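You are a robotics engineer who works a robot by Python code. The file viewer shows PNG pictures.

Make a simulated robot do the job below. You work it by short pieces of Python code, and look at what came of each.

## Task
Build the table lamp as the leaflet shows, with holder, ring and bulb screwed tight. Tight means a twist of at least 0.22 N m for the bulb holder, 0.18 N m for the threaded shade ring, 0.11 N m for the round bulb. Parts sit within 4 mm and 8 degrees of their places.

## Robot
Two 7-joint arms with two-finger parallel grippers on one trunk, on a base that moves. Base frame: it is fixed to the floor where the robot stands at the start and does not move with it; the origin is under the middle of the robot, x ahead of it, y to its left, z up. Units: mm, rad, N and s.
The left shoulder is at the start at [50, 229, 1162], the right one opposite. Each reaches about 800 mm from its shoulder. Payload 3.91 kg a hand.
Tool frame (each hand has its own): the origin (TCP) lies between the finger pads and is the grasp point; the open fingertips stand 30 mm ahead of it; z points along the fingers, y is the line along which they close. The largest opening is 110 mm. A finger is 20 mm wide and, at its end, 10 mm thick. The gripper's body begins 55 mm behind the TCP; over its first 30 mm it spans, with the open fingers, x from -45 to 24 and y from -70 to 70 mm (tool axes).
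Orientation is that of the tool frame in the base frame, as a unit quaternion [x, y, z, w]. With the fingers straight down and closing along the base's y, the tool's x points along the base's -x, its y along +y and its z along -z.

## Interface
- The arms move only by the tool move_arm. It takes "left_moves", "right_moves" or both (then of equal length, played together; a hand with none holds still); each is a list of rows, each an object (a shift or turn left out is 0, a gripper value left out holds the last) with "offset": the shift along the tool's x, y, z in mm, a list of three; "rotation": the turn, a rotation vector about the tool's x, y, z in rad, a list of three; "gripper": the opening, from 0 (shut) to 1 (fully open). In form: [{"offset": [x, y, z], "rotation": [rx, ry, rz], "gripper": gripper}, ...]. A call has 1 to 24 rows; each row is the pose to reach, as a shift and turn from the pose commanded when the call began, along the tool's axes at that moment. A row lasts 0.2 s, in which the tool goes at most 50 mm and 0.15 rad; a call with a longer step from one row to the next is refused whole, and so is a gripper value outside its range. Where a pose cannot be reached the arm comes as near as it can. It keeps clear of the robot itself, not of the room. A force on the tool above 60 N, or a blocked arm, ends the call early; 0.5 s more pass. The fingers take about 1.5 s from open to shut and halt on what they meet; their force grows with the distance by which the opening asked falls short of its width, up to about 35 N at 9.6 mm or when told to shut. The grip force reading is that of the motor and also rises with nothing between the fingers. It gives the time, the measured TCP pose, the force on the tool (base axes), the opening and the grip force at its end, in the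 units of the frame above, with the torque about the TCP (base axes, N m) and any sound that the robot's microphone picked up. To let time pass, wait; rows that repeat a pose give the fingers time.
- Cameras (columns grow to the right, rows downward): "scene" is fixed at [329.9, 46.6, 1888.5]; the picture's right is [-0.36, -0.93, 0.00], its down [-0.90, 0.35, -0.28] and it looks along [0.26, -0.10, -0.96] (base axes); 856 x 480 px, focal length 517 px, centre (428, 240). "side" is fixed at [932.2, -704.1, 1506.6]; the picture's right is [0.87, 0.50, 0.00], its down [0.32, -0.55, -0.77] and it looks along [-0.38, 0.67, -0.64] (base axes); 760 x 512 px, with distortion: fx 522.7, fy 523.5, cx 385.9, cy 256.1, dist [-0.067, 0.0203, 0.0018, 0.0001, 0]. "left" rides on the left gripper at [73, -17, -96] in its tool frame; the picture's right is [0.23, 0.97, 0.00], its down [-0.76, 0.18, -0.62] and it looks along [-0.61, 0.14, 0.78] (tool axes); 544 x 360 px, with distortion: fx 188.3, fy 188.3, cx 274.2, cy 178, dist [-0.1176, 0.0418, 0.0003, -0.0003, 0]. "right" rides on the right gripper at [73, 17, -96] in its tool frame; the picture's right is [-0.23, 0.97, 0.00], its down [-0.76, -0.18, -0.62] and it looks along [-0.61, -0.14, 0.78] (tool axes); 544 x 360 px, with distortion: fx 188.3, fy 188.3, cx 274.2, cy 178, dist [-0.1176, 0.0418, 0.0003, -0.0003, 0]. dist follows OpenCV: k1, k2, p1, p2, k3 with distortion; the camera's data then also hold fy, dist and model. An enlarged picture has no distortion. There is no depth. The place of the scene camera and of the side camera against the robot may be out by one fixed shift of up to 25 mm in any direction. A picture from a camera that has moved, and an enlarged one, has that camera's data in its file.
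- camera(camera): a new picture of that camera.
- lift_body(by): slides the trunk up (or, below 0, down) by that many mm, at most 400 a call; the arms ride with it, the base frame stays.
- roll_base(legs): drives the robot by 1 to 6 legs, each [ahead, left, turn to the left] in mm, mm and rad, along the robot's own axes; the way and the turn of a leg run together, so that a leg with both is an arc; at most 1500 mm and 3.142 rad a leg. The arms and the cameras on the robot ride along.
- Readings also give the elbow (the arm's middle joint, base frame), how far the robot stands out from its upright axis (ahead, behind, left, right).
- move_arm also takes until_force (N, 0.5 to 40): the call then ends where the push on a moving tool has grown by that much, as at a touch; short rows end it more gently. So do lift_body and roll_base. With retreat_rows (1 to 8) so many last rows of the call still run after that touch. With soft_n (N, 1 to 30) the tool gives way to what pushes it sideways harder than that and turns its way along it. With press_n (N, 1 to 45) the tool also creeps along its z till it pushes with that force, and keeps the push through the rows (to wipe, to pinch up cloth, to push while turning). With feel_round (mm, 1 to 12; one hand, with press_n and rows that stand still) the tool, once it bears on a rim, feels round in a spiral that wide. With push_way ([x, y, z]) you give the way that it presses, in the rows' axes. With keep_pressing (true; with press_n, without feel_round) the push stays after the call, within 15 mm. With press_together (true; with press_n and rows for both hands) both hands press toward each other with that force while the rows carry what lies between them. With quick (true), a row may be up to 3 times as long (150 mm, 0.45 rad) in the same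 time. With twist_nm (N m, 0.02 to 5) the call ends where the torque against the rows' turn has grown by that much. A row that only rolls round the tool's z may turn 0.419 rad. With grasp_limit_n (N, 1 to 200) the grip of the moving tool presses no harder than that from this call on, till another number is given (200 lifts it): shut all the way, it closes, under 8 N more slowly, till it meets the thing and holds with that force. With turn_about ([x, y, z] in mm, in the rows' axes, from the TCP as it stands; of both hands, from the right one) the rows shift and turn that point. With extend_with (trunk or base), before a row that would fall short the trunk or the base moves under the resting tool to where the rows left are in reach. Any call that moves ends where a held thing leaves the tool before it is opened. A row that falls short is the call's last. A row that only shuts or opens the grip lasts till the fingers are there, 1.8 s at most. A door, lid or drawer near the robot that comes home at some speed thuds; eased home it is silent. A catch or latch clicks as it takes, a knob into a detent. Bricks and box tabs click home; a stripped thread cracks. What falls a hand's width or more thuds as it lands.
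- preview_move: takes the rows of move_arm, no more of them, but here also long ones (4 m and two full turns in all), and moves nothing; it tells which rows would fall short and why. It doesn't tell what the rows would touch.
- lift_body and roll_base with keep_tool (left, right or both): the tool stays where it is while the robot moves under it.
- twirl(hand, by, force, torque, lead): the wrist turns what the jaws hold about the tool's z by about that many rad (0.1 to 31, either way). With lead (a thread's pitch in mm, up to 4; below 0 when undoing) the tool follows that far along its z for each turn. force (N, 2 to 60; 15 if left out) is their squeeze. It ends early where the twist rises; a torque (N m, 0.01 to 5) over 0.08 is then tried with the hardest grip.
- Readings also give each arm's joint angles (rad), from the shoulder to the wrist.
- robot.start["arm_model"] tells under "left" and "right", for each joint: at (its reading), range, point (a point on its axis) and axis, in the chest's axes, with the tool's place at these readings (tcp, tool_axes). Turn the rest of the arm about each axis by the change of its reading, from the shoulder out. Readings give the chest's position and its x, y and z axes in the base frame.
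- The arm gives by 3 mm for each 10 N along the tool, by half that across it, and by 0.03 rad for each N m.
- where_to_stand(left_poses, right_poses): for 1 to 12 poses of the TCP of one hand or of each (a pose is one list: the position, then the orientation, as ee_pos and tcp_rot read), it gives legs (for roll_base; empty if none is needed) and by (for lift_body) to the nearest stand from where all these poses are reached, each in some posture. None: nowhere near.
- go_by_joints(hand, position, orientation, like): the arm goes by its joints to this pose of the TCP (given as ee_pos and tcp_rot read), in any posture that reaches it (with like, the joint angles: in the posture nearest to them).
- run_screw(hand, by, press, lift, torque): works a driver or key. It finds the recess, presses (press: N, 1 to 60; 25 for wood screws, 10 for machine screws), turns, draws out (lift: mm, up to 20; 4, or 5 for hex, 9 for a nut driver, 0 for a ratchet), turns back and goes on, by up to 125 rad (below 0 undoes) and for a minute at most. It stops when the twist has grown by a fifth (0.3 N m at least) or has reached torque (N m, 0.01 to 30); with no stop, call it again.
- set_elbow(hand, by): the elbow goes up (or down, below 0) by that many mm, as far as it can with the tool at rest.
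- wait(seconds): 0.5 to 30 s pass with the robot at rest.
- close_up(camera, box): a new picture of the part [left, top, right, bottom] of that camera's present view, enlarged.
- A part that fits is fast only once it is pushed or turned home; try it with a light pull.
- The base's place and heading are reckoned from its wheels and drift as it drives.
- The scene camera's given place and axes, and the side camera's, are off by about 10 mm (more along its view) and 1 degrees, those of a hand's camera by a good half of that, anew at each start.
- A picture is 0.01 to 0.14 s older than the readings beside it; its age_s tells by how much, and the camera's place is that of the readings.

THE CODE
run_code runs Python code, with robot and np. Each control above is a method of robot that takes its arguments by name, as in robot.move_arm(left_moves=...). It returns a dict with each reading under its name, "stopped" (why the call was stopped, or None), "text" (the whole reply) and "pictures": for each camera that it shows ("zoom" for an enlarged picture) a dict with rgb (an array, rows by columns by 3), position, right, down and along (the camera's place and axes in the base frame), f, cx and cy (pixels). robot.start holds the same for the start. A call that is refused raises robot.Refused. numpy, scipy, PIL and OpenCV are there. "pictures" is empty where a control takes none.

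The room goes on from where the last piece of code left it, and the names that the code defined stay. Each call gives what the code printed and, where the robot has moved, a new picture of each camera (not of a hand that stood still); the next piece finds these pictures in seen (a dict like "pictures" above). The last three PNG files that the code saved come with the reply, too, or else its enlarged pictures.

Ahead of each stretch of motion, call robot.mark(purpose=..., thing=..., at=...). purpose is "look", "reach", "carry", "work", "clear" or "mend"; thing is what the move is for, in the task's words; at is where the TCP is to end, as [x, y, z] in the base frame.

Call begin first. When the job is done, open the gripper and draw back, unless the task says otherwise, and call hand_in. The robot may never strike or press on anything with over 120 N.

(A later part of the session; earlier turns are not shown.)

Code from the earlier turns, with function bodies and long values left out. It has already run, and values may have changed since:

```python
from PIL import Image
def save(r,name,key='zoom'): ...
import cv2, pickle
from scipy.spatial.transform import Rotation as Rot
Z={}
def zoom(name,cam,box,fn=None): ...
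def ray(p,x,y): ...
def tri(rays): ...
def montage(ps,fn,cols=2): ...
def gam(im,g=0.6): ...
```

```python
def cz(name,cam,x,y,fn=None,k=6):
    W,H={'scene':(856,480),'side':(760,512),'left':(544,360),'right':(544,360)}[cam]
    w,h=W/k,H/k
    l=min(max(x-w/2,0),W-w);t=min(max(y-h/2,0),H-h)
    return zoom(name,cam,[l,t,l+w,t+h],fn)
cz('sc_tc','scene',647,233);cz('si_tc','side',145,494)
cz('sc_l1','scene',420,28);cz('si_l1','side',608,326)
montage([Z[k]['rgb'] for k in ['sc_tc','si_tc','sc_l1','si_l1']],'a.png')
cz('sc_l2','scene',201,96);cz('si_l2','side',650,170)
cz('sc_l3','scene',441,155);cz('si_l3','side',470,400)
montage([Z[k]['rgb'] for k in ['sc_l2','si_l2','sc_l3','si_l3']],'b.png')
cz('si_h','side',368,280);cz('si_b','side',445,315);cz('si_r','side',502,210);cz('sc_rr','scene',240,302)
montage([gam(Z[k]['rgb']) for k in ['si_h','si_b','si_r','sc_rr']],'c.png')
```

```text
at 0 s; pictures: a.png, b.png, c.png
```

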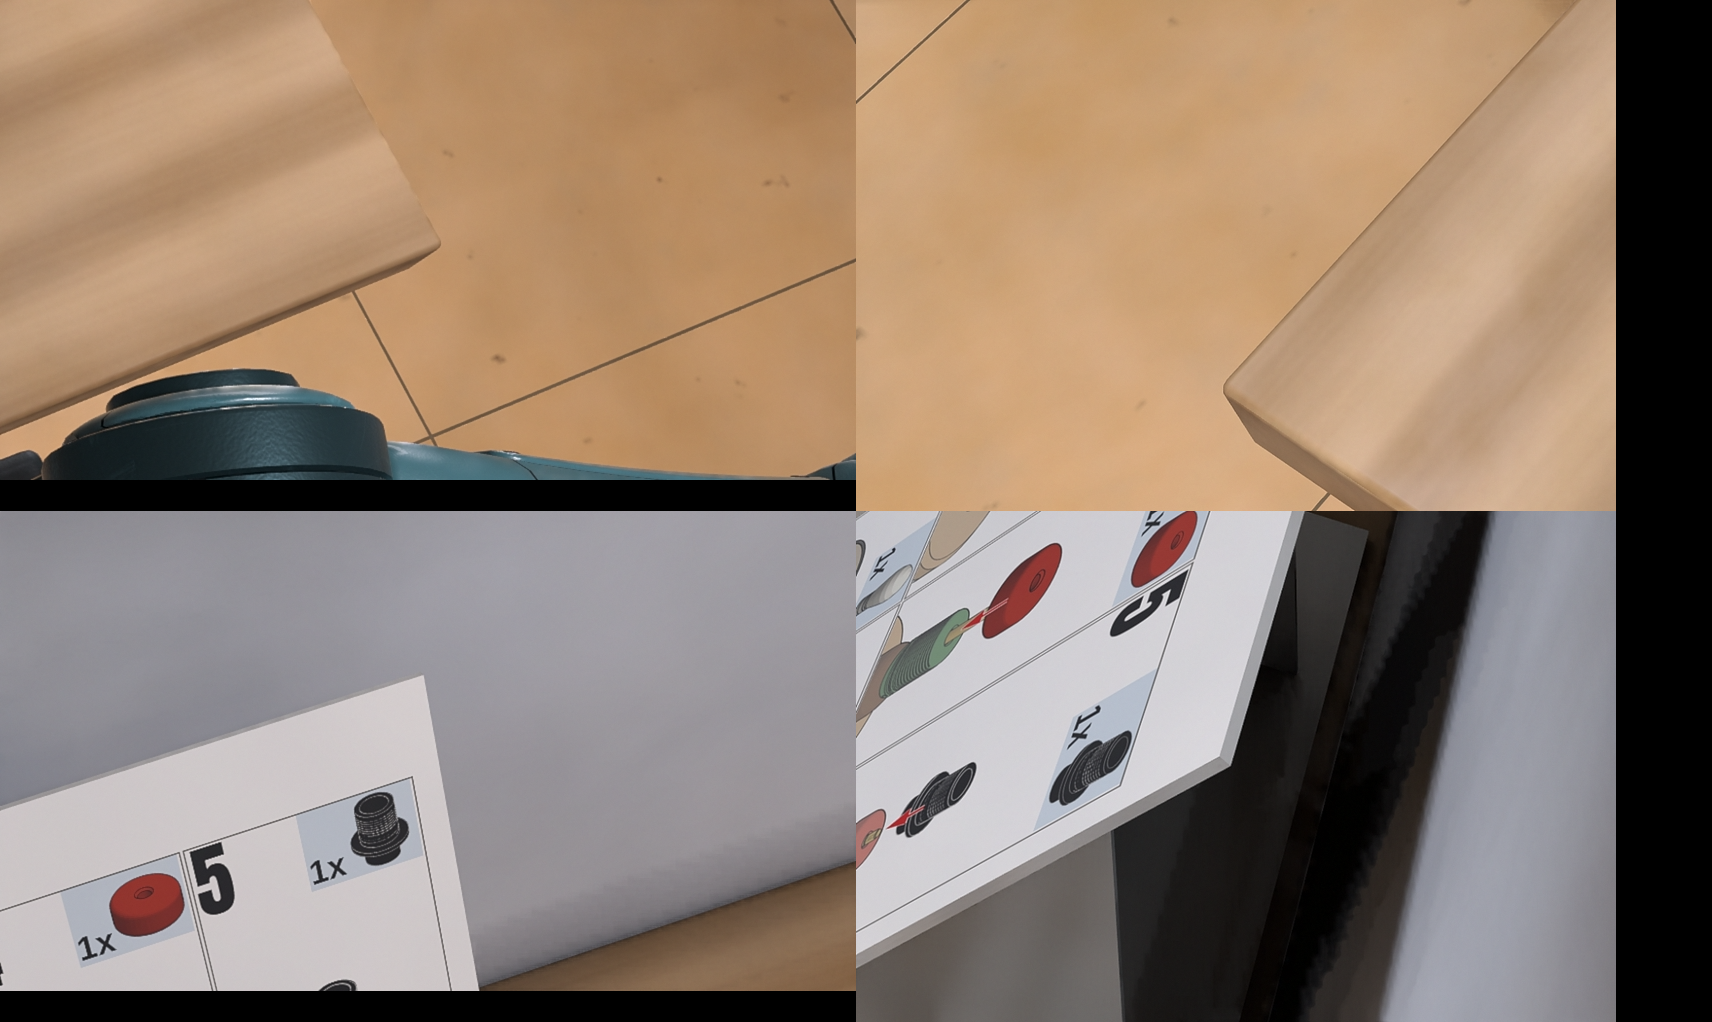

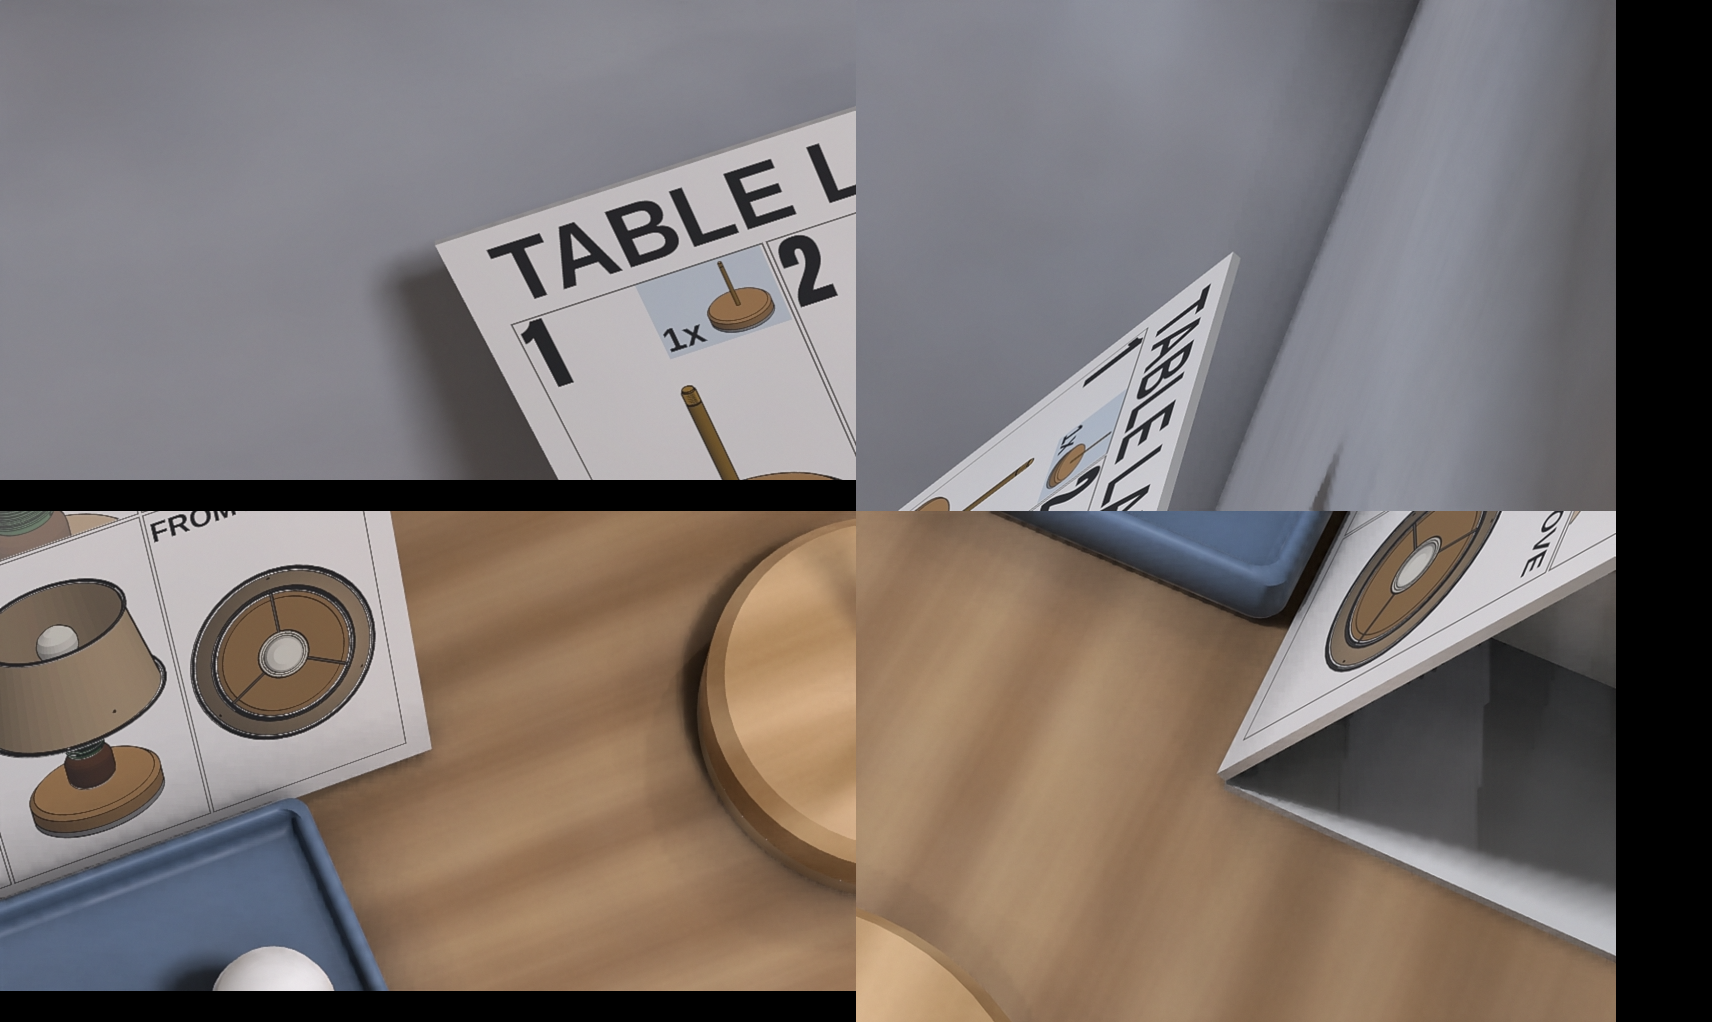

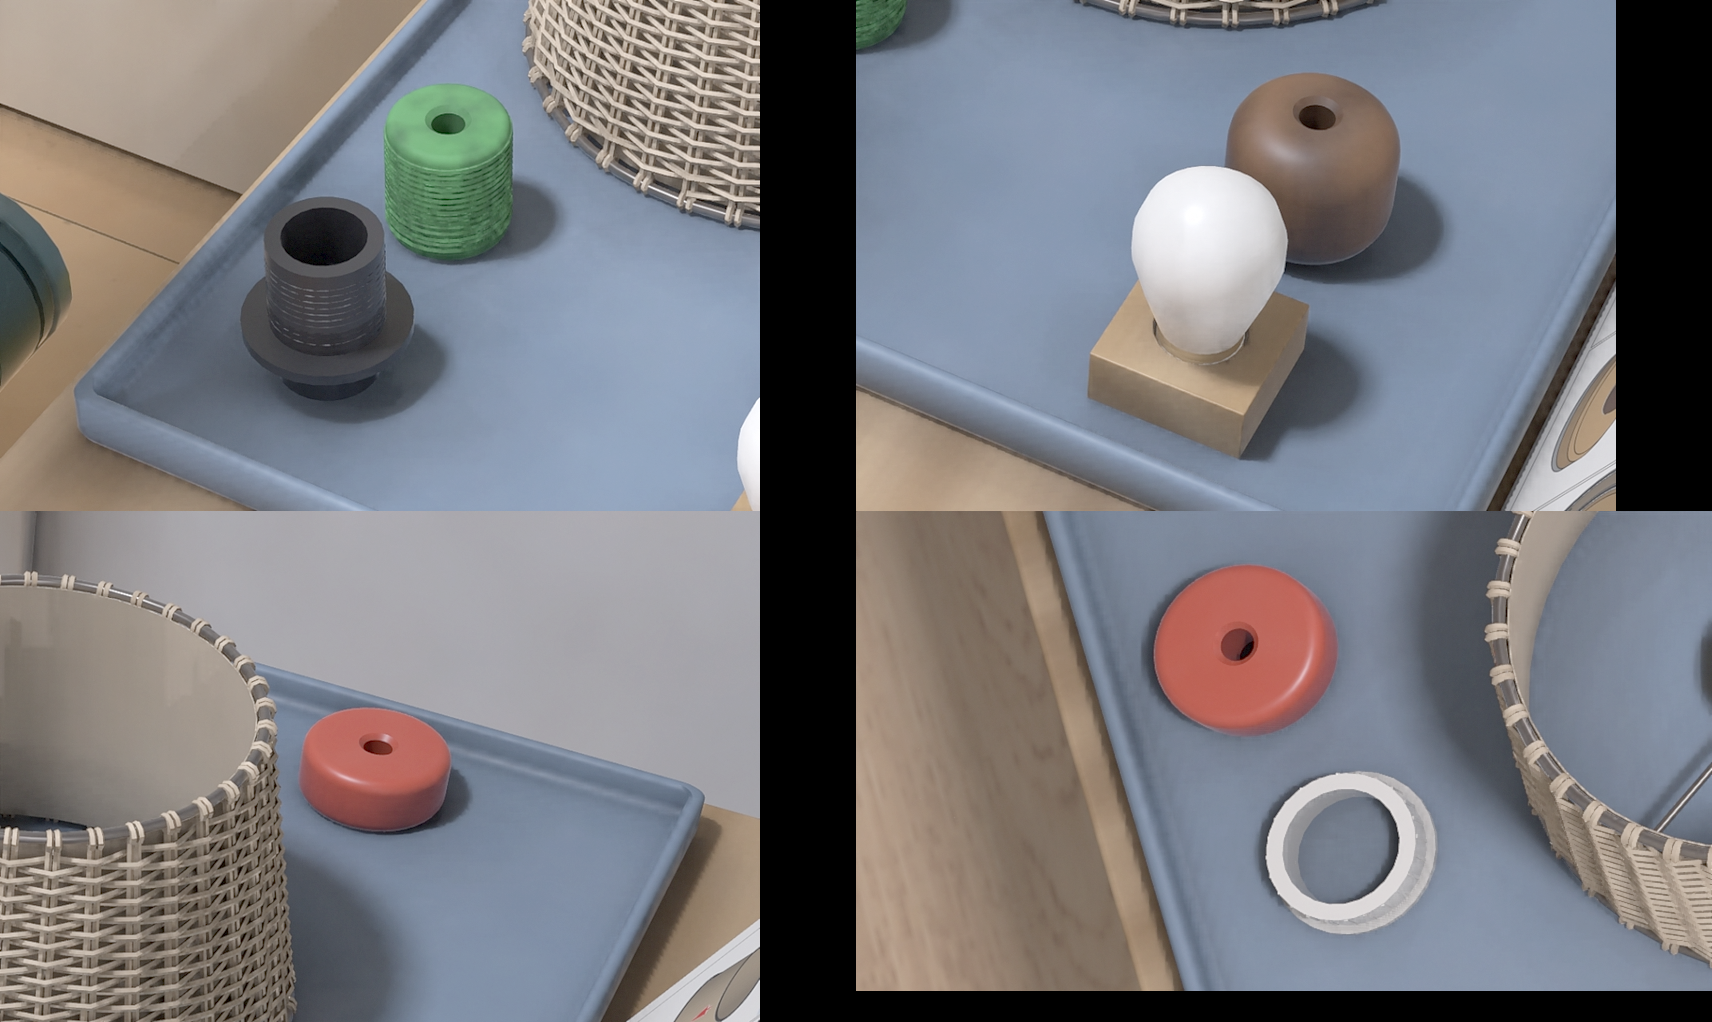

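```python
from scipy.optimize import least_squares
CAMS=['scene','side','right','left']
CAL={c:np.zeros(6) for c in CAMS}
def campose(p,cal=None):
    c=(cal or CAL)[p['cam']]
    R=np.array([p['right'],p['down'],p['along']],float).T
    return np.array(p['position'],float)+R@c[3:], R@Rot.from_rotvec(c[:3]).as_matrix()
def proj(p,X,cal=None):
    o,R=campose(p,cal); q=(np.asarray(X,float)-o)@R
    u=q[...,0]/q[...,2];v=q[...,1]/q[...,2]
    if p.get('dist') is not None:
        k1,k2,p1,p2,k3=p['dist'];r2=u*u+v*v;s=1+k1*r2+k2*r2**2+k3*r2**3
        u,v=u*s+2*p1*u*v+p2*(r2+2*u*u),v*s+p1*(r2+2*v*v)+2*p2*u*v
    return np.stack([p['cx']+p['f']*u,p['cy']+p.get('fy',p['f'])*v],-1)
def cray(p,x,y):
    if isinstance(p,str): p=Z[p]
    o0,d0=ray(p,x,y);R0=np.array([p['right'],p['down'],p['along']],float).T
    o,R=campose(p);d=R@np.linalg.solve(R0,d0);return o,d/np.linalg.norm(d)
def onz(p,x,y,z):
    o,d=cray(p,x,y);return o+d*(z-o[2])/d[2]
def toolpt(st,h,v): return np.array(st[h+'_ee_pos'])+Rot.from_quat(st[h+'_tcp_rot']).apply(v)
OBS={'tc':[('sc_tc',441,243),('si_tc',368,387),('R0_f1',73,95)],
'l1':[('sc_l1',413,266),('si_l1',264,276)],'l1b':[('sc_l1',424,165),('si_l1',365,246)],'l2':[('sc_l2',436,246),('si_l2',376,252)],
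'l3':[('sc_l3',406,232),('si_l3',388,229),('R0_b',15,287)],'l3b':[('sc_l3',431,238),('si_l3',361,263)],
'green':[('sc_gh',275,308),('si_h',447,120),('R0_f2',371,176),('L0_h',373,221)],
'holder':[('sc_gh',553,192),('si_h',324,237),('L0_h',90,199)],
'brown':[('sc_bb',248,272),('si_b',462,113),('R0_b',340,182)],
'red':[('sc_rr',381,132),('si_r',377,233)],'ring':[('sc_rr',485,335),('L0_ring',273,272)],
'bpp':[('sc_bb',393,181),('si_b',453,305)],'bmp':[('sc_bb',457,335),('R0_b',221,120)],'bmm':[('sc_bb',620,272),('si_b',234,354),('R0_b',120,135)],'bpm':[('si_b',387,415),('R0_b',129,201)],
'bmm0':[('sc_bb',618,297),('si_b',232,397),('R0_b',116,111)],
'rod0':[('sc_base',403,247),('si_base',372,303),('R0_base',259,189)],'rod1':[('sc_base',476,77),('si_base',375,66)]}
S0=robot.start
FIX=[('si_R',468,292,toolpt(S0,'right',[10,55,30]),4),('si_R',508,304,toolpt(S0,'right',[-10,55,30]),4),('si_R',284,450,toolpt(S0,'right',[-10,-55,30]),4),
('si_L',406,350,toolpt(S0,'left',[10,55,30]),4),('si_L',442,358,toolpt(S0,'left',[-10,55,30]),4),('si_L',316,439,toolpt(S0,'left',[-10,-55,30]),4),
('R0_f1',363,144,toolpt(S0,'right',[10,-55,30]),6),('R0_f1',422,246,toolpt(S0,'right',[-10,-55,30]),6),('R0_f2',201,117,toolpt(S0,'right',[10,55,30]),6),('R0_f2',201,250,toolpt(S0,'right',[-10,55,30]),8),
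('L0_f1',386,95,toolpt(S0,'left',[10,-55,30]),6),('L0_f1',388,232,toolpt(S0,'left',[-10,-55,30]),8),('L0_f2',198,79,toolpt(S0,'left',[10,55,30]),6),('L0_f2',131,189,toolpt(S0,'left',[-10,55,30]),6)]
VERT=[('rod0','rod1')]
P={}
def BA(verbose=True):
    names=list(OBS)
    X0=[tri([cray(n,x,y) for n,x,y,*_ in OBS[k]])[0] for k in names]
    x0=np.concatenate([CAL[c] for c in CAMS]+X0)
    def unpack(x): return {c:x[6*i:6*i+6] for i,c in enumerate(CAMS)},{k:x[24+3*i:27+3*i] for i,k in enumerate(names)}
    def res(x):
        cal,pts=unpack(x);r=[]
        for k in names:
            for n,u,v,*s in OBS[k]: r+=list((proj(Z[n],pts[k],cal)-[u,v])/(s[0] if s else 1.5))
        for n,u,v,X,s in FIX: r+=list((proj(Z[n],X,cal)-[u,v])/s)
        for c in CAMS:
            fx=c in('scene','side')
            r+=list(cal[c][:3]/(0.015 if fx else 0.008));r+=list(cal[c][3:]/(18 if fx else 5))
        for a,b in VERT: r+=list((pts[a]-pts[b])[:2]/0.3)
        return np.array(r)
    s=least_squares(res,x0,loss='soft_l1',x_scale='jac')
    cal,pts=unpack(s.x);CAL.update(cal);P.update(pts)
    sd=np.sqrt(np.diag(np.linalg.inv(s.jac.T@s.jac)))
    for i,c in enumerate(CAMS): print(c,np.round(cal[c][:3],4),np.round(cal[c][3:],1),'sd',np.round(sd[6*i:6*i+3],4),np.round(sd[6*i+3:6*i+6],1))
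    for i,k in enumerate(names): print(k,np.round(pts[k],1),'sd',np.round(sd[24+3*i:27+3*i],1),[list(np.round(proj(Z[n],pts[k])-[u,v],1)) for n,u,v,*_ in OBS[k]] if verbose else '')
    if verbose:
        for n,u,v,X,s in FIX: print(n,np.round(proj(Z[n],X)-[u,v],1))
np.set_printoptions(suppress=True,precision=3,legacy='1.25')
BA()
```

```text
scene [ 0.008  0.029 -0.004] [ 2.2 -3.1  1. ] sd [0.005 0.003 0.003] [3.7 5.3 3.7]
side [-0.     0.009  0.003] [ -1.7  -7.3 -10. ] sd [0.002 0.004 0.003] [4.  2.8 4.7]
right [ 0.003  0.013 -0.008] [ 3.5 -6.5 -3.3] sd [0.005 0.004 0.003] [1.  0.9 1. ]
left [-0.003 -0.    -0.008] [-2.4 -2.5  8.3] sd [0.006 0.004 0.004] [0.8 1.1 1. ]
tc [ 463.5 -576.1  796.7] sd [2.4 3.1 2. ] [[-0.5, -0.0], [0.0, 0.0], [-0.7, -0.0]]
l1 [ 939.2 -199.6 1036. ] sd [3.5 2.  2.4] [[0.0, 0.0], [0.0, -0.0]]
l1b [ 954.8 -208.8 1062.3] sd [3.6 2.  2.5] [[-0.7, -0.7], [-0.6, 0.2]]
l2 [ 948.8  210.8 1063. ] sd [2.9 2.9 2.8] [[0.0, 0.1], [0.1, -0.0]]
l3 [ 808.2 -200.4  810. ] sd [2.9 1.9 2.5] [[0.4, -0.1], [0.4, -0.3], [-0.4, -0.8]]
l3b [ 804.9 -209.9  803.7] sd [2.9 1.9 2.5] [[0.7, 0.5], [0.6, -0.1]]
green [529.7 -16.8 852.3] sd [1.5 1.4 1.7] [[-0.7, 0.1], [0.2, 0.7], [0.1, -0.7], [-0.8, 0.3]]
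holder [530.4 -95.6 862.5] sd [1.7 1.5 1.9] [[0.6, -0.4], [-0.4, -0.7], [0.6, -0.0]]
brown [707.5 -30.9 854.7] sd [2.2 1.7 2.2] [[-0.2, 0.0], [-0.3, 0.2], [0.1, 0.4]]
red [672.9 310.  831.7] sd [1.8 2.5 2.7] [[0.2, 0.2], [0.2, -0.1]]
ring [594.9 298.  823.6] sd [2.1 1.5 3. ] [[-0.1, -0.0], [-0.1, -0.1]]
bpp [729.  -80.7 826.4] sd [2.4 1.7 2.3] [[0.1, 0.1], [0.1, -0.0]]
bmp [679.3 -81.2 826.7] sd [2.3 1.6 2.7] [[0.1, -0.1], [0.2, -0.2]]
bmm [ 680.4 -131.   826.2] sd [2.3 1.7 2.2] [[0.6, 0.6], [0.1, 0.6], [2.4, 1.4]]
bpm [ 729.6 -130.3  826.4] sd [2.5 1.8 2.4] [[-0.1, 0.1], [0.2, 0.1]]
bmm0 [ 680.3 -130.6  806.9] sd [2.3 1.7 2.2] [[-0.7, -0.3], [-0.7, 0.1], [-0.3, 0.1]]
rod0 [ 755.2 -382.5  831.4] sd [3.  2.2 2.3] [[0.3, -0.3], [0.3, 0.3], [-0.3, -0.1]]
rod1 [ 755.2 -382.6  961.9] sd [3.  2.1 2.1] [[0.1, 0.6], [0.2, -0.4]]
si_R [-3.1 -1.1]
si_R [-0.5  0.3]
si_R [ 1.1 -4. ]
si_L [-0.9  0.2]
si_L [0.2 0. ]
si_L [ 1.5 -1.5]
R0_f1 [ 2.9 -0.8]
R0_f1 [4.  2.9]
R0_f2 [-5.  -0.2]
R0_f2 [-4.9 -3.2]
L0_f1 [ 2.  -2.9]
L0_f1 [0.3 5.3]
L0_f2 [ 0.3 -3.4]
L0_f2 [-2.2  2.3]
at 0 s; pictures: none, as the robot has not moved
```

```python
def circ(c,r,z,n=90):
    t=np.linspace(0,2*np.pi,n);return np.stack([c[0]+r*np.cos(t),c[1]+r*np.sin(t),np.full(n,z)],1)
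def overlay(p,curves,g=0.7,sc=1):
    if isinstance(p,str): p=Z[p]
    im=gam(p['rgb'],g).copy()
    if sc!=1: im=cv2.resize(im,None,fx=sc,fy=sc,interpolation=cv2.INTER_CUBIC)
    cols=[(255,255,0),(0,255,255),(255,0,255),(0,255,0),(255,128,0),(255,0,0)]
    for i,c in enumerate(curves):
        for q in proj(p,c):
            if abs(q).max()<5000: cv2.circle(im,(int(round((q[0]+.5)*sc-.5)),int(round((q[1]+.5)*sc-.5))),1,cols[i%6],-1)
    return im
def rad(p,x,y,c):
    o,d=cray(p,x,y);n=np.cross(d,[0,0,1]);n/=np.linalg.norm(n)
    t=((np.array(c[:2])-o[:2])@d[:2])/(d[:2]@d[:2])
    return round(float((o-np.array([c[0],c[1],0]))@n),1),round(float(o[2]+t*d[2]),1)
print('brown',rad('si_b',371,150,P['brown']),rad('si_b',544,160,P['brown']))
print('green',rad('si_h',385,150,P['green']),rad('si_h',513,150,P['green']))
print('red',rad('si_r',301,260,P['red']),rad('si_r',451,255,P['red']))
print('holder',rad('si_h',264,237,P['holder']),rad('si_h',384,237,P['holder']),'in',rad('si_h',281,237,P['holder']),rad('si_h',367,237,P['holder']),'fl',rad('si_h',241,318,P['holder']),rad('si_h',414,313,P['holder']),'neck',rad('si_h',280,375,P['holder']),rad('si_h',378,372,P['holder']))
bc=(P['bpp']+P['bmm'])/2;print('bulb',bc,rad('si_b',276,240,bc),rad('si_b',431,245,bc),rad('si_b',302,335,bc),rad('si_b',390,340,bc))
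print('ring',[np.linalg.norm(onz('sc_rr',x,y,P['ring'][2])-P['ring']) for x,y in [(411,340),(427,340),(543,330),(560,330),(485,261),(485,277),(485,393),(485,410)]])
print('base',rad('si_base',138,325,P['rod0']),rad('si_base',606,325,P['rod0']),'rod',rad('si_base',357,200,P['rod0']),rad('si_base',390,200,P['rod0']))
def fitcirc(obs,x0):
    def res(x): return [np.linalg.norm(onz(n,u,v,x[2])[:2]-x[:2])-x[3] for n,u,v in obs]
    s=least_squares(res,x0);return s.x,np.round(s.fun,1)
top=fitcirc([('sc_sh',*q) for q in [(310,215),(335,133),(395,73),(478,47),(560,60),(625,115),(652,190),(640,262),(585,340),(500,377),(415,368),(345,320)]]+[('si_sh',*q) for q in [(165,140),(200,87),(320,57),(420,76),(497,150),(465,215),(362,242),(245,226),(185,188)]],[620,150,920,80]);print('top',top)
bot=fitcirc([('sc_sh',*q) for q in [(716,235),(712,300),(665,388),(575,446),(510,456),(445,443)]]+[('si_sh',*q) for q in [(140,398),(205,447),(280,467),(350,472),(420,458),(480,425),(510,382)]],[620,150,810,100]);print('bot',bot)
for z in (810,820,830,840,850):
    print(z,onz('sc_sh',513,249,z),onz('sc_sh',457,249,z),onz('sc_sh',474,249,z))
cz('sc_shc','scene',325,287,'a.png');cz('R0_sh','right',440,165,'b.png',k=3.2);cz('si_shc','side',440,205,'c.png')
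```

```text
brown (-26.5, 834.9) (26.9, 840.7)
green (-20.9, 840.3) (22.0, 839.9)
red (-27.6, 814.3) (29.4, 827.2)
holder (-18.6, 863.8) (18.9, 861.7) in (-13.3, 863.3) (13.6, 861.8) fl (-27.4, 830.0) (28.0, 828.9) neck (-16.0, 803.2) (15.9, 802.5)
bulb [ 704.711 -105.874  826.303] (-22.4, 861.8) (22.3, 866.9) (-12.5, 822.2) (13.7, 824.4)
ring [24.663005761166, 19.30332217493416, 19.570970487574737, 25.286905910249143, 25.36643115979994, 19.842986024542682, 19.719566155517597, 25.44691828848531]
base (-73.8, 843.5) (73.3, 847.6) rod (-4.9, 892.0) (5.0, 892.3)
top (array([596.783, 131.742, 928.913,  80.312]), array([-0.3, -0.3, -0.2, -0.6,  0.1, -0.2,  0.1, -0.6,  0.5,  0.3, -0.5,
       -0.2, -0.6, -0.2,  0.9,  0.5, -0.4,  1.3, -0.3,  0.6, -0. ]))
bot (array([596.494, 131.321, 809.853, 102.876]), array([-0.2,  0.2,  0.4,  0.4,  0.2, -0.5, -0.9,  0.6, -0.7,  0.5,  0. ,
       -0. ,  0. ]))
810 [602.6   134.029 810.   ] [613.153 161.424 810.   ] [609.951 153.112 810.   ]
820 [600.092 133.188 820.   ] [610.547 160.329 820.   ] [607.375 152.095 820.   ]
830 [597.583 132.348 830.   ] [607.941 159.234 830.   ] [604.798 151.077 830.   ]
840 [595.075 131.507 840.   ] [605.334 158.14  840.   ] [602.222 150.059 840.   ]
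850 [592.566 130.666 850.   ] [602.728 157.045 850.   ] [599.645 149.041 850.   ]
at 0 s; pictures: a.png, b.png, c.png
```

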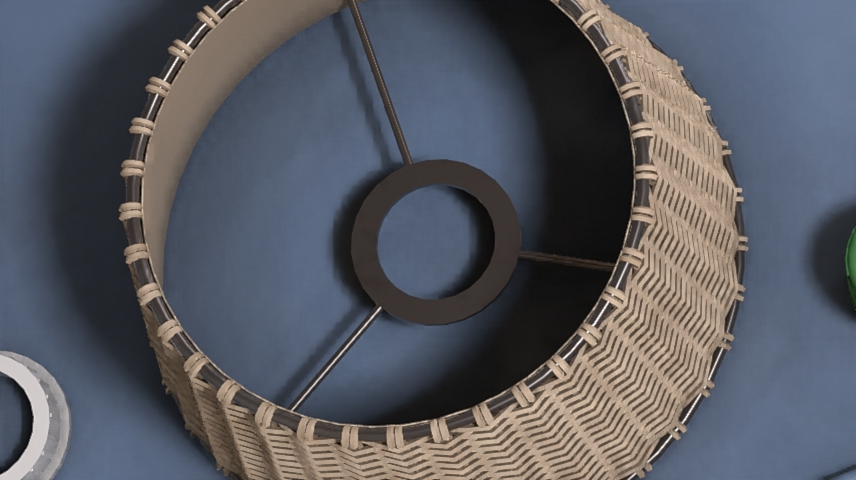

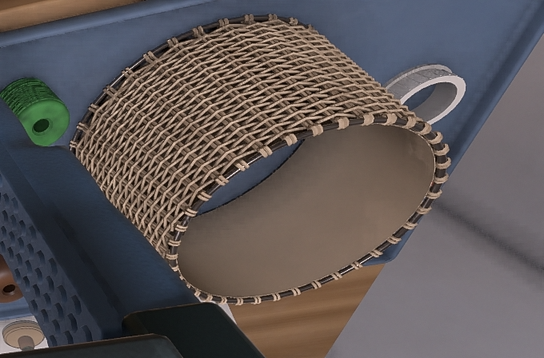

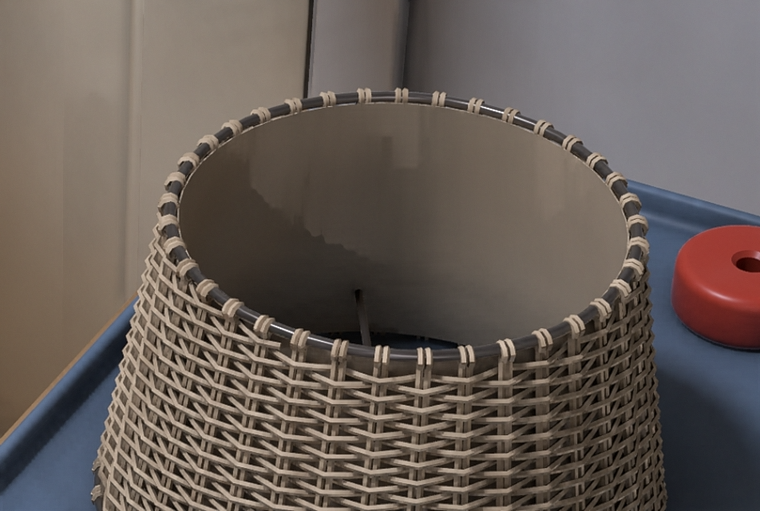

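```python
D=[0,1,0,0]
def q_yaw(a): return (Rot.from_euler('z',a)*Rot.from_quat(D)).as_quat().tolist()
for nm,kw in [('R lamp',dict(right_poses=[[755,-382,880]+D,[755,-382,1150]+D])),
 ('L all',dict(left_poses=[[755,-382,880]+q_yaw(-.6),[755,-382,1150]+q_yaw(-.6),[673,310,840]+q_yaw(.6),[530,-96,860]+D,[707,-31,850]+D])),
 ('R all',dict(right_poses=[[755,-382,880]+q_yaw(-.6),[755,-382,1150]+q_yaw(-.6),[673,310,840]+q_yaw(.6),[530,-96,860]+D,[707,-31,850]+D]))]:
    print(nm,robot.where_to_stand(**kw)['text'])
zoom('si_legs','side',[60,130,400,440],'a.png')
zoom('R0_under','right',[200,0,440,150],'b.png')
zoom('L0_under','left',[0,0,280,185],'c.png')
for c in CAMS: 
    Z[c+'0']=dict(robot.start['pictures'][c],cam=c)
print('window',tri([cray('scene0',648,160),cray('R0_f1',143,206)]))
for q in [(167,170),(545,42),(236,400)]: print('table',onz('scene0',*q,798))
```

```text
R lamp legs: [[225.0, 0.0, 0.0], [0.0, 0.0, 0.262]]
by: 0.0
L all legs: [[225.0, 0.0, 0.0], [0.0, 0.0, -1.571]]
by: 100.0
R all legs: [[225.0, 75.0, 0.0], [0.0, 0.0, 0.262]]
by: 0.0
window (array([ 704.67 , -856.462,  495.396]), [1.4499548596631078, 1.4499548596632628])
table [990.919 385.243 798.   ]
table [1004.865 -570.659  798.   ]
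table [452.4   373.724 798.   ]
at 0 s; pictures: scene, side, a.png, b.png, c.png
```

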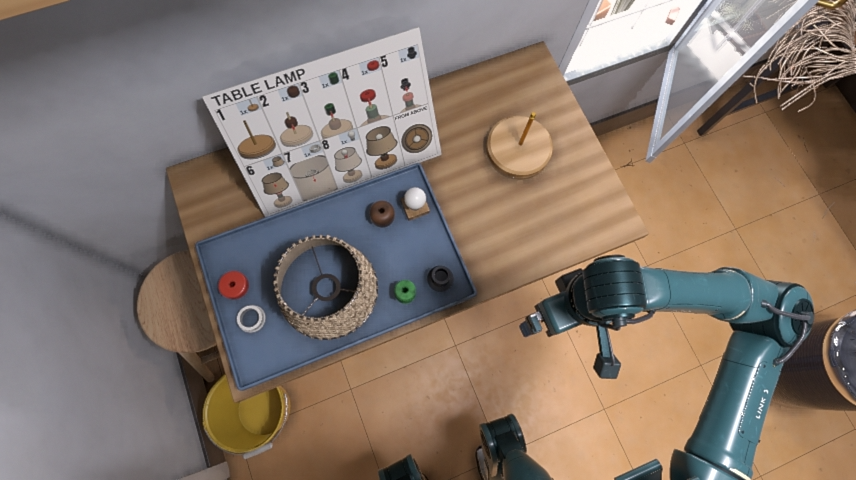

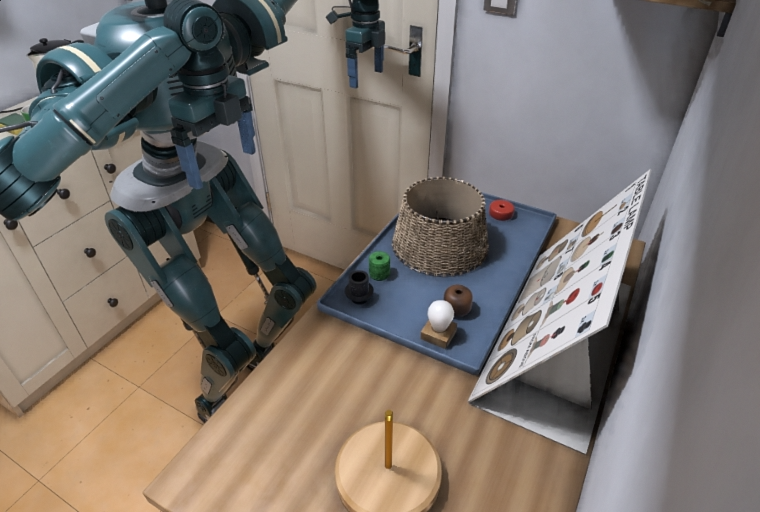

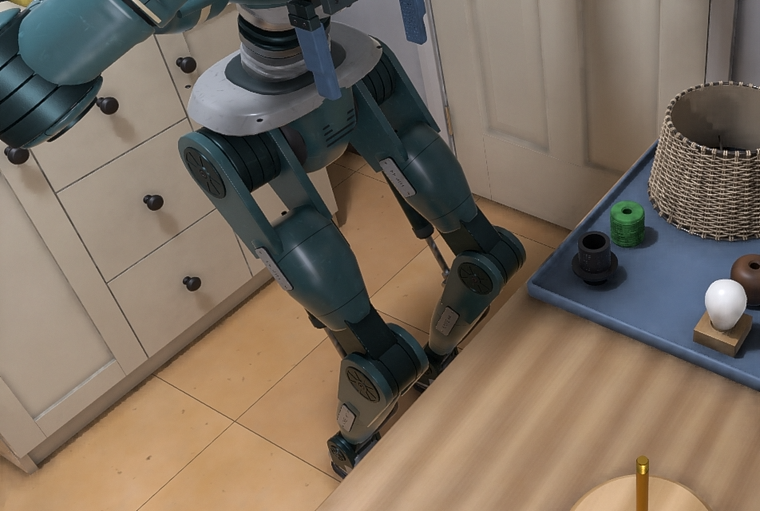

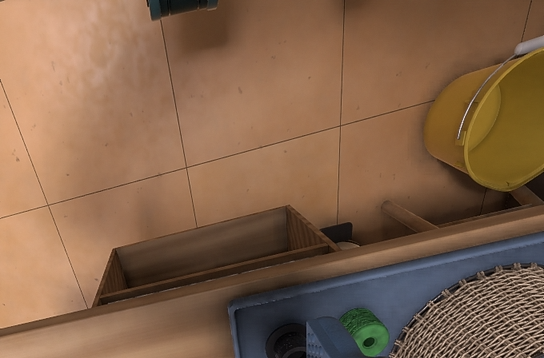

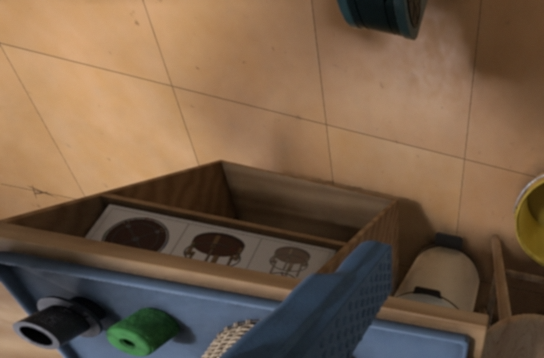

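```python
print('cab',onz('R0_under',116,247,0),onz('R0_under',289,205,0),onz('L0_under',222,160,0),onz('L0_under',398,199,0))
print('knee',tri([cray('R0_under',152,20),cray('L0_under',350,27),cray('scene0',411,455)]))
print('casement top-dir',onz('scene0',667,55,495),[onz('scene0',812,0,z) for z in (900,1100,1300)])
print('barrel',[onz('scene0',823,350,z) for z in (300,500,700)],tri([cray('scene0',823,350),cray('right0',70,0)]))
AM=robot.start['arm_model']
def fk(h,q):
    m=AM[h];R=np.eye(3);t=np.zeros(3);pts=[]
    for i in range(7):
        p=np.array(m['point'][i]);pts.append(R@p+t)
        Ri=Rot.from_rotvec(np.array(m['axis'][i])*(q[i]-m['at'][i])).as_matrix()
        t=R@(p-Ri@p)+t;R=R@Ri
    return R@np.array(m['tcp'])+t,R@np.array(m['tool_axes']).T,np.array(pts)
for e in (0.035,0.2,0.4,0.6,0.8,1.0,1.3,2.0,2.5):
    q=np.array(AM['left']['at']);q[3]=e;_,_,pts=fk('left',q);print(e,np.linalg.norm(pts[5]-pts[1]))
```

```text
cab [ 588.777 -408.607    0.   ] [584.669 103.527   0.   ] [ 603.275 -486.819    0.   ] [592.909  38.26    0.   ]
knee (array([177.947, -29.275, 192.826]), [158.4921273105584, 31.121158645174546, 137.89461329768653])
casement top-dir [ 1011.279 -1091.063   495.   ] [array([  828.401, -1167.338,   900.   ]), array([ 727.974, -922.364, 1100.   ]), array([ 627.548, -677.39 , 1300.   ])]
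barrel [array([   -4.934, -1184.646,   300.   ]), array([   37.499, -1030.027,   500.   ]), array([  79.933, -875.408,  700.   ])] (array([ 135.98 , -632.206,  830.897]), [113.15659887987063, 113.15659887987081])
0.035 610.5531742499942
0.2 610.8969071159606
0.4 605.7454952961236
0.6 594.5431256556797
0.8 577.4018297865737
1.0 554.4930478418376
1.3 509.8323589255676
2.0 363.33707398858866
2.5 230.51029613150467
at 0 s; pictures: none, as the robot has not moved
```

```python
print('Rknee',tri([cray('R0_under',152,20),cray('scene0',513,415)]),'Lknee',tri([cray('L0_under',350,27),cray('scene0',411,455)]))
print('cab',tri([cray('R0_under',116,247),cray('L0_under',222,160)]),tri([cray('R0_under',289,205),cray('L0_under',398,199)]))
RD=Rot.from_quat(D)
def ori(yaw,tilt=0): # deg; tilt>0 leans the hand away from its camera side (camera goes on top)
    return Rot.from_euler('z',yaw,degrees=True)*RD*Rot.from_euler('y',tilt,degrees=True)
print(ori(90,30).as_matrix())
def ik(h,p,R,q0):
    lim=np.array(AM[h]['range']);mid=lim.mean(1);hw=(lim[:,1]-lim[:,0])/2
    def res(q):
        t,Rm,_=fk(h,q)
        return np.concatenate([(t-p),200*Rot.from_matrix(Rm@R.T).as_rotvec(),0.6*((q-mid)/hw)**3])
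    s=least_squares(res,np.clip(q0,lim[:,0]+1e-3,lim[:,1]-1e-3),bounds=(lim[:,0],lim[:,1]),max_nfev=60)
    return s.x,np.linalg.norm(s.fun[:6])
L=np.array([755.2,-382.5])
poses={'brown':([707.5,-22,847],ori(90,30)),'brownL':([755,-373,1015],ori(90,30)),'green':([530,-17,854],ori(90)),'greenup':([530,-17,910],ori(90)),'lamp0':([755,-382,927],ori(90)),'red':([673,310,841],ori(60)),'holder':([530,-96,863],ori(90)),'holderup':([530,-96,910],ori(90)),'ring':([595,298,841],ori(90)),'lamphi':([755,-382,1160],ori(90))}
def tolocal(st,p,R):
    X,Y,th,dz=st;Rz=Rot.from_euler('z',-th)
    return Rz.apply(np.array(p,float)-[X,Y,1163+dz]),(Rz*R)
for st in [(215,-290,-.2,60),(215,-290,-.2,0),(200,-290,-.2,60),(250,-305,0,60)]:
    print(st)
    for k,(p,R) in poses.items():
        pl,Rl=tolocal(st,p,R);q,e=ik('left',pl,Rl.as_matrix(),np.array([1.3,1.2,-.8,1.8,-1.2,1.6,-1.]))
        print('  ',k,np.round(q,2),round(e,1),'elbow',np.round(fk('left',q)[2][3]))
```

```text
Rknee (array([ 189.881, -187.259,  452.252]), [1.3600937088674423, 1.3600937088675444]) Lknee (array([197.729,  98.454, 461.584]), [0.9028685801011868, 0.9028685801011546])
cab (array([ 553.939, -383.687,  138.753]), [0.10478448779447332, 0.10478448779458596]) (array([552.173,  73.78 , 123.319]), [2.015879628247883, 2.0158796282480975])
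[[-0.    -1.    -0.   ]
 [-0.866  0.    -0.5  ]
 [ 0.5    0.    -0.866]]
(215, -290, -0.2, 60)
   brown [ 0.57  1.17 -0.93  1.5  -1.36  1.06 -1.34] 0.0 elbow [ 133.  508. -108.]
   brownL [ 1.42  0.46 -1.47  1.41 -1.47  1.1  -0.49] 0.0 elbow [333. 349. -42.]
   green [ 0.4   1.45 -1.09  2.28 -2.15  1.15 -0.45] 0.0 elbow [ 79. 535. -46.]
   greenup [ 0.31  1.56 -0.85  2.4  -1.99  1.22 -0.46] 0.0 elbow [ 68. 539. -13.]
   lamp0 [ 1.43  0.1  -1.71  1.03 -1.61  1.37 -0.44] 0.0 elbow [357. 242. -45.]
   red [ 0.62  1.36 -1.08  0.93 -1.43  1.11 -2.41] 0.0 elbow [105. 529. -61.]
   holder [ 0.82  1.21 -1.47  2.32 -2.18  1.32 -0.19] 0.0 elbow [145. 512. -85.]
   holderup [ 0.98  1.26 -1.48  2.42 -2.05  1.39 -0.18] 0.0 elbow [144. 519. -61.]
   ring [ 0.18  1.64 -0.98  1.31 -1.22  0.82 -1.81] 0.0 elbow [ 60. 539.   7.]
   lamphi [ 1.93  0.08 -1.8   0.99 -1.16  1.61 -0.49] 0.0 elbow [342. 235. 106.]
(215, -290, -0.2, 0)
   brown [ 0.77  1.28 -1.07  1.61 -1.28  1.09 -1.26] 0.0 elbow [130. 521. -68.]
   brownL [ 1.55  0.47 -1.49  1.41 -1.37  1.17 -0.46] 0.0 elbow [336. 350.  -4.]
   green [ 0.29  1.57 -0.82  2.4  -1.98  1.23 -0.46] 0.0 elbow [ 67. 539. -11.]
   greenup [ 0.19  1.71 -0.54  2.48 -1.76  1.25 -0.48] 0.0 elbow [ 61. 537.  36.]
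   lamp0 [ 1.56  0.13 -1.73  1.09 -1.5   1.43 -0.41] 0.0 elbow [360. 248.  -5.]
   red [ 0.67  1.48 -1.04  1.06 -1.45  1.21 -2.35] 0.0 elbow [ 86. 536. -29.]
   holder [ 1.03  1.28 -1.49  2.44 -2.01  1.41 -0.18] 0.0 elbow [144. 520. -54.]
   holderup [ 1.24  1.31 -1.52  2.5  -1.83  1.48 -0.17] 0.0 elbow [144. 524. -31.]
   ring [ 0.33  1.78 -1.07  1.42 -1.19  0.9  -1.79] 0.0 elbow [ 44. 536.  47.]
   lamphi [ 2.04  0.03 -1.82  0.85 -1.07  1.71 -0.57] 0.0 elbow [330. 217. 135.]
(200, -290, -0.2, 60)
   brown [ 0.64  1.14 -0.98  1.43 -1.35  1.08 -1.36] 0.0 elbow [ 146.  503. -110.]
   brownL [ 1.42  0.44 -1.47  1.33 -1.45  1.11 -0.55] 0.0 elbow [336. 342. -41.]
   green [ 0.48  1.43 -1.14  2.24 -2.11  1.16 -0.48] 0.0 elbow [ 86. 533. -50.]
   greenup [ 0.48  1.53 -0.98  2.35 -1.97  1.25 -0.5 ] 0.0 elbow [ 74. 538. -22.]
   lamp0 [ 1.43  0.07 -1.7   0.93 -1.61  1.38 -0.5 ] 0.0 elbow [357. 232. -47.]
   red [ 0.72  1.31 -1.15  0.84 -1.44  1.14 -2.44] 0.0 elbow [121. 524. -68.]
   holder [ 0.86  1.2  -1.48  2.28 -2.15  1.32 -0.23] 0.0 elbow [151. 511. -84.]
   holderup [ 1.02  1.25 -1.5   2.37 -2.02  1.39 -0.21] 0.0 elbow [150. 517. -60.]
   ring [ 0.19  1.59 -0.93  1.26 -1.28  0.89 -1.8 ] 0.0 elbow [ 64. 539.  -7.]
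   lamphi [ 1.91  0.05 -1.79  0.89 -1.18  1.64 -0.55] 0.0 elbow [344. 225. 100.]
(250, -305, 0, 60)
   brown [ 0.81  0.99 -1.15  1.45 -1.41  1.12 -1.34] 0.0 elbow [ 189.  479. -121.]
   brownL [ 1.44  0.25 -1.51  1.36 -1.45  1.1  -0.53] 0.0 elbow [353. 286. -40.]
   green [ 0.72  1.29 -1.36  2.26 -2.15  1.26 -0.54] 0.0 elbow [122. 522. -76.]
   greenup [ 0.87  1.37 -1.35  2.37 -2.    1.35 -0.54] 0.0 elbow [116. 529. -49.]
   lamp0 [ 1.41 -0.11 -1.7   0.97 -1.64  1.39 -0.48] 0.0 elbow [352. 176. -50.]
   red [ 0.96  1.17 -1.33  0.87 -1.54  1.17 -2.42] 0.0 elbow [168. 506. -76.]
   holder [ 0.98  1.05 -1.62  2.3  -2.18  1.36 -0.25] 0.0 elbow [193. 487. -97.]
   holderup [ 1.15  1.08 -1.65  2.39 -2.04  1.42 -0.22] 0.0 elbow [199. 493. -68.]
   ring [ 0.59  1.43 -1.09  1.28 -1.54  1.06 -1.76] 0.0 elbow [ 92. 533. -46.]
   lamphi [ 1.94 -0.12 -1.75  0.93 -1.15  1.61 -0.54] 0.0 elbow [336. 171. 106.]
at 0 s; pictures: none, as the robot has not moved
```

```python
b=[onz('right0',*q,0) for q in [(80,25),(60,40),(20,38)]];print('barrel foot',b)
assert all(x[1]<-950 for x in b)
ST=dict(robot.start)
def upd(r,show=True,h='left'):
    ST.update({k:v for k,v in r.items() if k!='pictures'})
    if show:
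        print('t',r.get('time_s'),'stop:',r['stopped'],'| pos',r.get(h+'_ee_pos'),'rot',r.get(h+'_tcp_rot'),'F',r.get(h+'_force'),'T',r.get(h+'_wrist_torque'),'gap',r.get(h+'_finger_gap'),'gf',r.get(h+'_finger_force'),'q',r.get(h+'_joint angles'))
        ex=[l for l in r['text'].split('\n') if l.split(':')[0] not in robot.start]
        if ex: print('   ',ex)
    return r
th=-0.2;d=np.array([212,-288.,0]);leg=Rot.from_euler('z',-th/2).apply(d)/np.sinc(th/2/np.pi)
end=np.array([210,-290,60])+Rot.from_euler('z',th).apply([263.7,388.8,1061.5])
robot.mark(purpose='reach',thing='brown piece of the lamp stem',at=end.round().tolist())
upd(robot.lift_body(by=60))
r=upd(robot.roll_base(legs=[[float(leg[0]),float(leg[1]),th]]));print(r['text'])
```

```text
barrel foot [array([    8.237, -1166.831,     0.   ]), array([   40.602, -1324.722,     0.   ]), array([   13.701, -1503.291,     0.   ])]
t 1.3 stop: None | pos [262.2, 386.8, 1119.6] rot [0.0, 1.0, 0.0, 0.0] F [0.1, 0.2, 0.3] T [0.03, -0.02, -0.01] gap 110.1 gf 0.1 q [0.819, 1.902, -0.592, 2.327, -1.234, 1.597, -2.599]
t 4.5 stop: None | pos [540.3, 40.2, 1120.4] rot [0.099, 0.995, 0.0, 0.0] F [0.2, -0.5, 0.7] T [0.02, 0.02, 0.0] gap 110.1 gf 0.0 q [0.819, 1.902, -0.59, 2.327, -1.232, 1.599, -2.599]
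time_s: 4.5
left_ee_pos: [540.3, 40.2, 1120.4]
left_tcp_rot: [0.099, 0.995, 0.0, 0.0]
left_force: [0.2, -0.5, 0.7]
left_wrist_torque: [0.02, 0.02, 0.0]
left_finger_gap: 110.1
left_finger_force: 0.0
left_joint angles: [0.819, 1.902, -0.59, 2.327, -1.232, 1.599, -2.599]
left_elbow: [305.0, 227.3, 1295.1]
right_ee_pos: [519.4, -563.1, 1194.9]
right_tcp_rot: [0.098, 0.995, 0.0, 0.0]
right_force: [-0.3, -0.8, 0.4]
right_wrist_torque: [0.0, -0.03, 0.01]
right_finger_gap: 109.8
right_finger_force: 0.1
right_joint angles: [1.672, 0.89, -1.11, 2.049, -1.243, 2.011, -1.894]
right_elbow: [370.8, -785.0, 1253.2]
trunk travel left (down, up): [-442.0, 61.0]
robot x, y, heading: [208.6, -286.4, -0.197]
stands out: [405.0, 295.0, 595.0, 527.0]
chest position: [208.3, -287.8, 1222.8]
chest axes: [[0.9806, -0.196, -0.0001], [0.196, 0.9806, 0.0003], [0.0001, -0.0003, 1.0]]
at 5 s; pictures: scene, right, left, side
```

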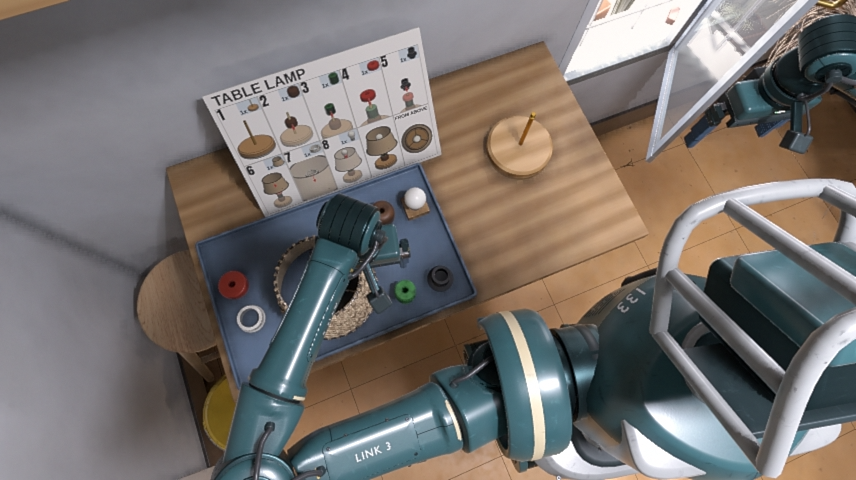

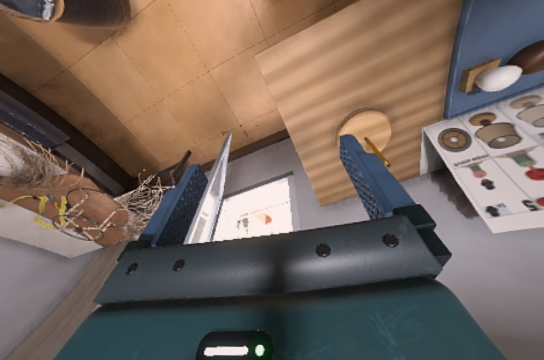

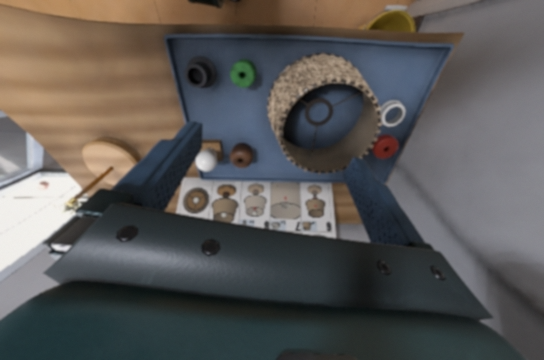

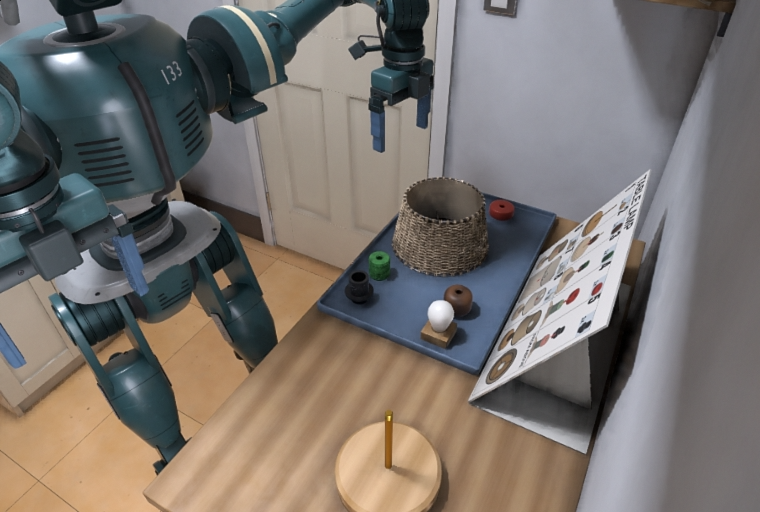

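```python
def full(cam):
    p=robot.camera(camera=cam)['pictures'][cam];p['cam']=cam;return p
TILES={}
def tiles(tag,items,fn,half=75,sc=2,cols=4,g=0.7):
    """items: (cam,name,X). Crop about the predicted point; ticks at the tile's middle"""
    fulls={};ims=[];TILES[tag]=[]
    for cam,name,X in items:
        if cam not in fulls: fulls[cam]=full(cam)
        u,v=proj(fulls[cam],X);n=f'{tag}_{cam}_{name}'
        p=cz(n,cam,u,v);u,v=proj(p,X)
        M=np.array([[sc,0,half*sc-sc*u],[0,sc,half*sc-sc*v]],float)
        im=cv2.warpAffine(gam(p['rgb'],g),M,(2*half*sc,2*half*sc),flags=cv2.INTER_CUBIC);c=half*sc
        for a,b in [((c,0),(c,12)),((c,2*c-12),(c,2*c)),((0,c),(12,c)),((2*c-12,c),(2*c,c))]: cv2.line(im,a,b,(255,255,0),1)
        cv2.circle(im,(c,c),1,(255,0,255),-1)
        cv2.putText(im,f'{len(ims)} {cam} {name}',(3,12),0,0.4,(255,255,0),1)
        ims.append(im);TILES[tag].append((n,name,u,v,np.array(X),sc,2*half*sc,cols))
    montage(ims,fn,cols)
def tpx(tag,i,x,y):
    n,name,u,v,X,sc,w,cols=TILES[tag][i]
    return n,u+(x-(i%cols)*w-w/2)/sc,v+(y-(i//cols)*w-w/2)/sc
P['spider']=np.array([596.7,131.8,833])
S1=dict(ST)
tiles('A',[('left',k,P[k]) for k in ['green','holder','brown','red','ring','spider','rod0','rod1','l3','bmp']]+[('right',k,P[k]) for k in ['rod0','rod1','tc','l3','l1','bmm']],'a.png')
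tiles('B',[('side',f'L{i}',toolpt(S1,'left',v)) for i,v in enumerate([[10,55,30],[-10,55,30],[-10,-55,30]])]+[('side',f'R{i}',toolpt(S1,'right',v)) for i,v in enumerate([[10,55,30],[-10,55,30],[-10,-55,30]])]+[('scene',f'R{i}',toolpt(S1,'right',v)) for i,v in enumerate([[10,-55,30],[-10,-55,30]])],'b.png')
```

```text
at 5 s; pictures: a.png, b.png
```

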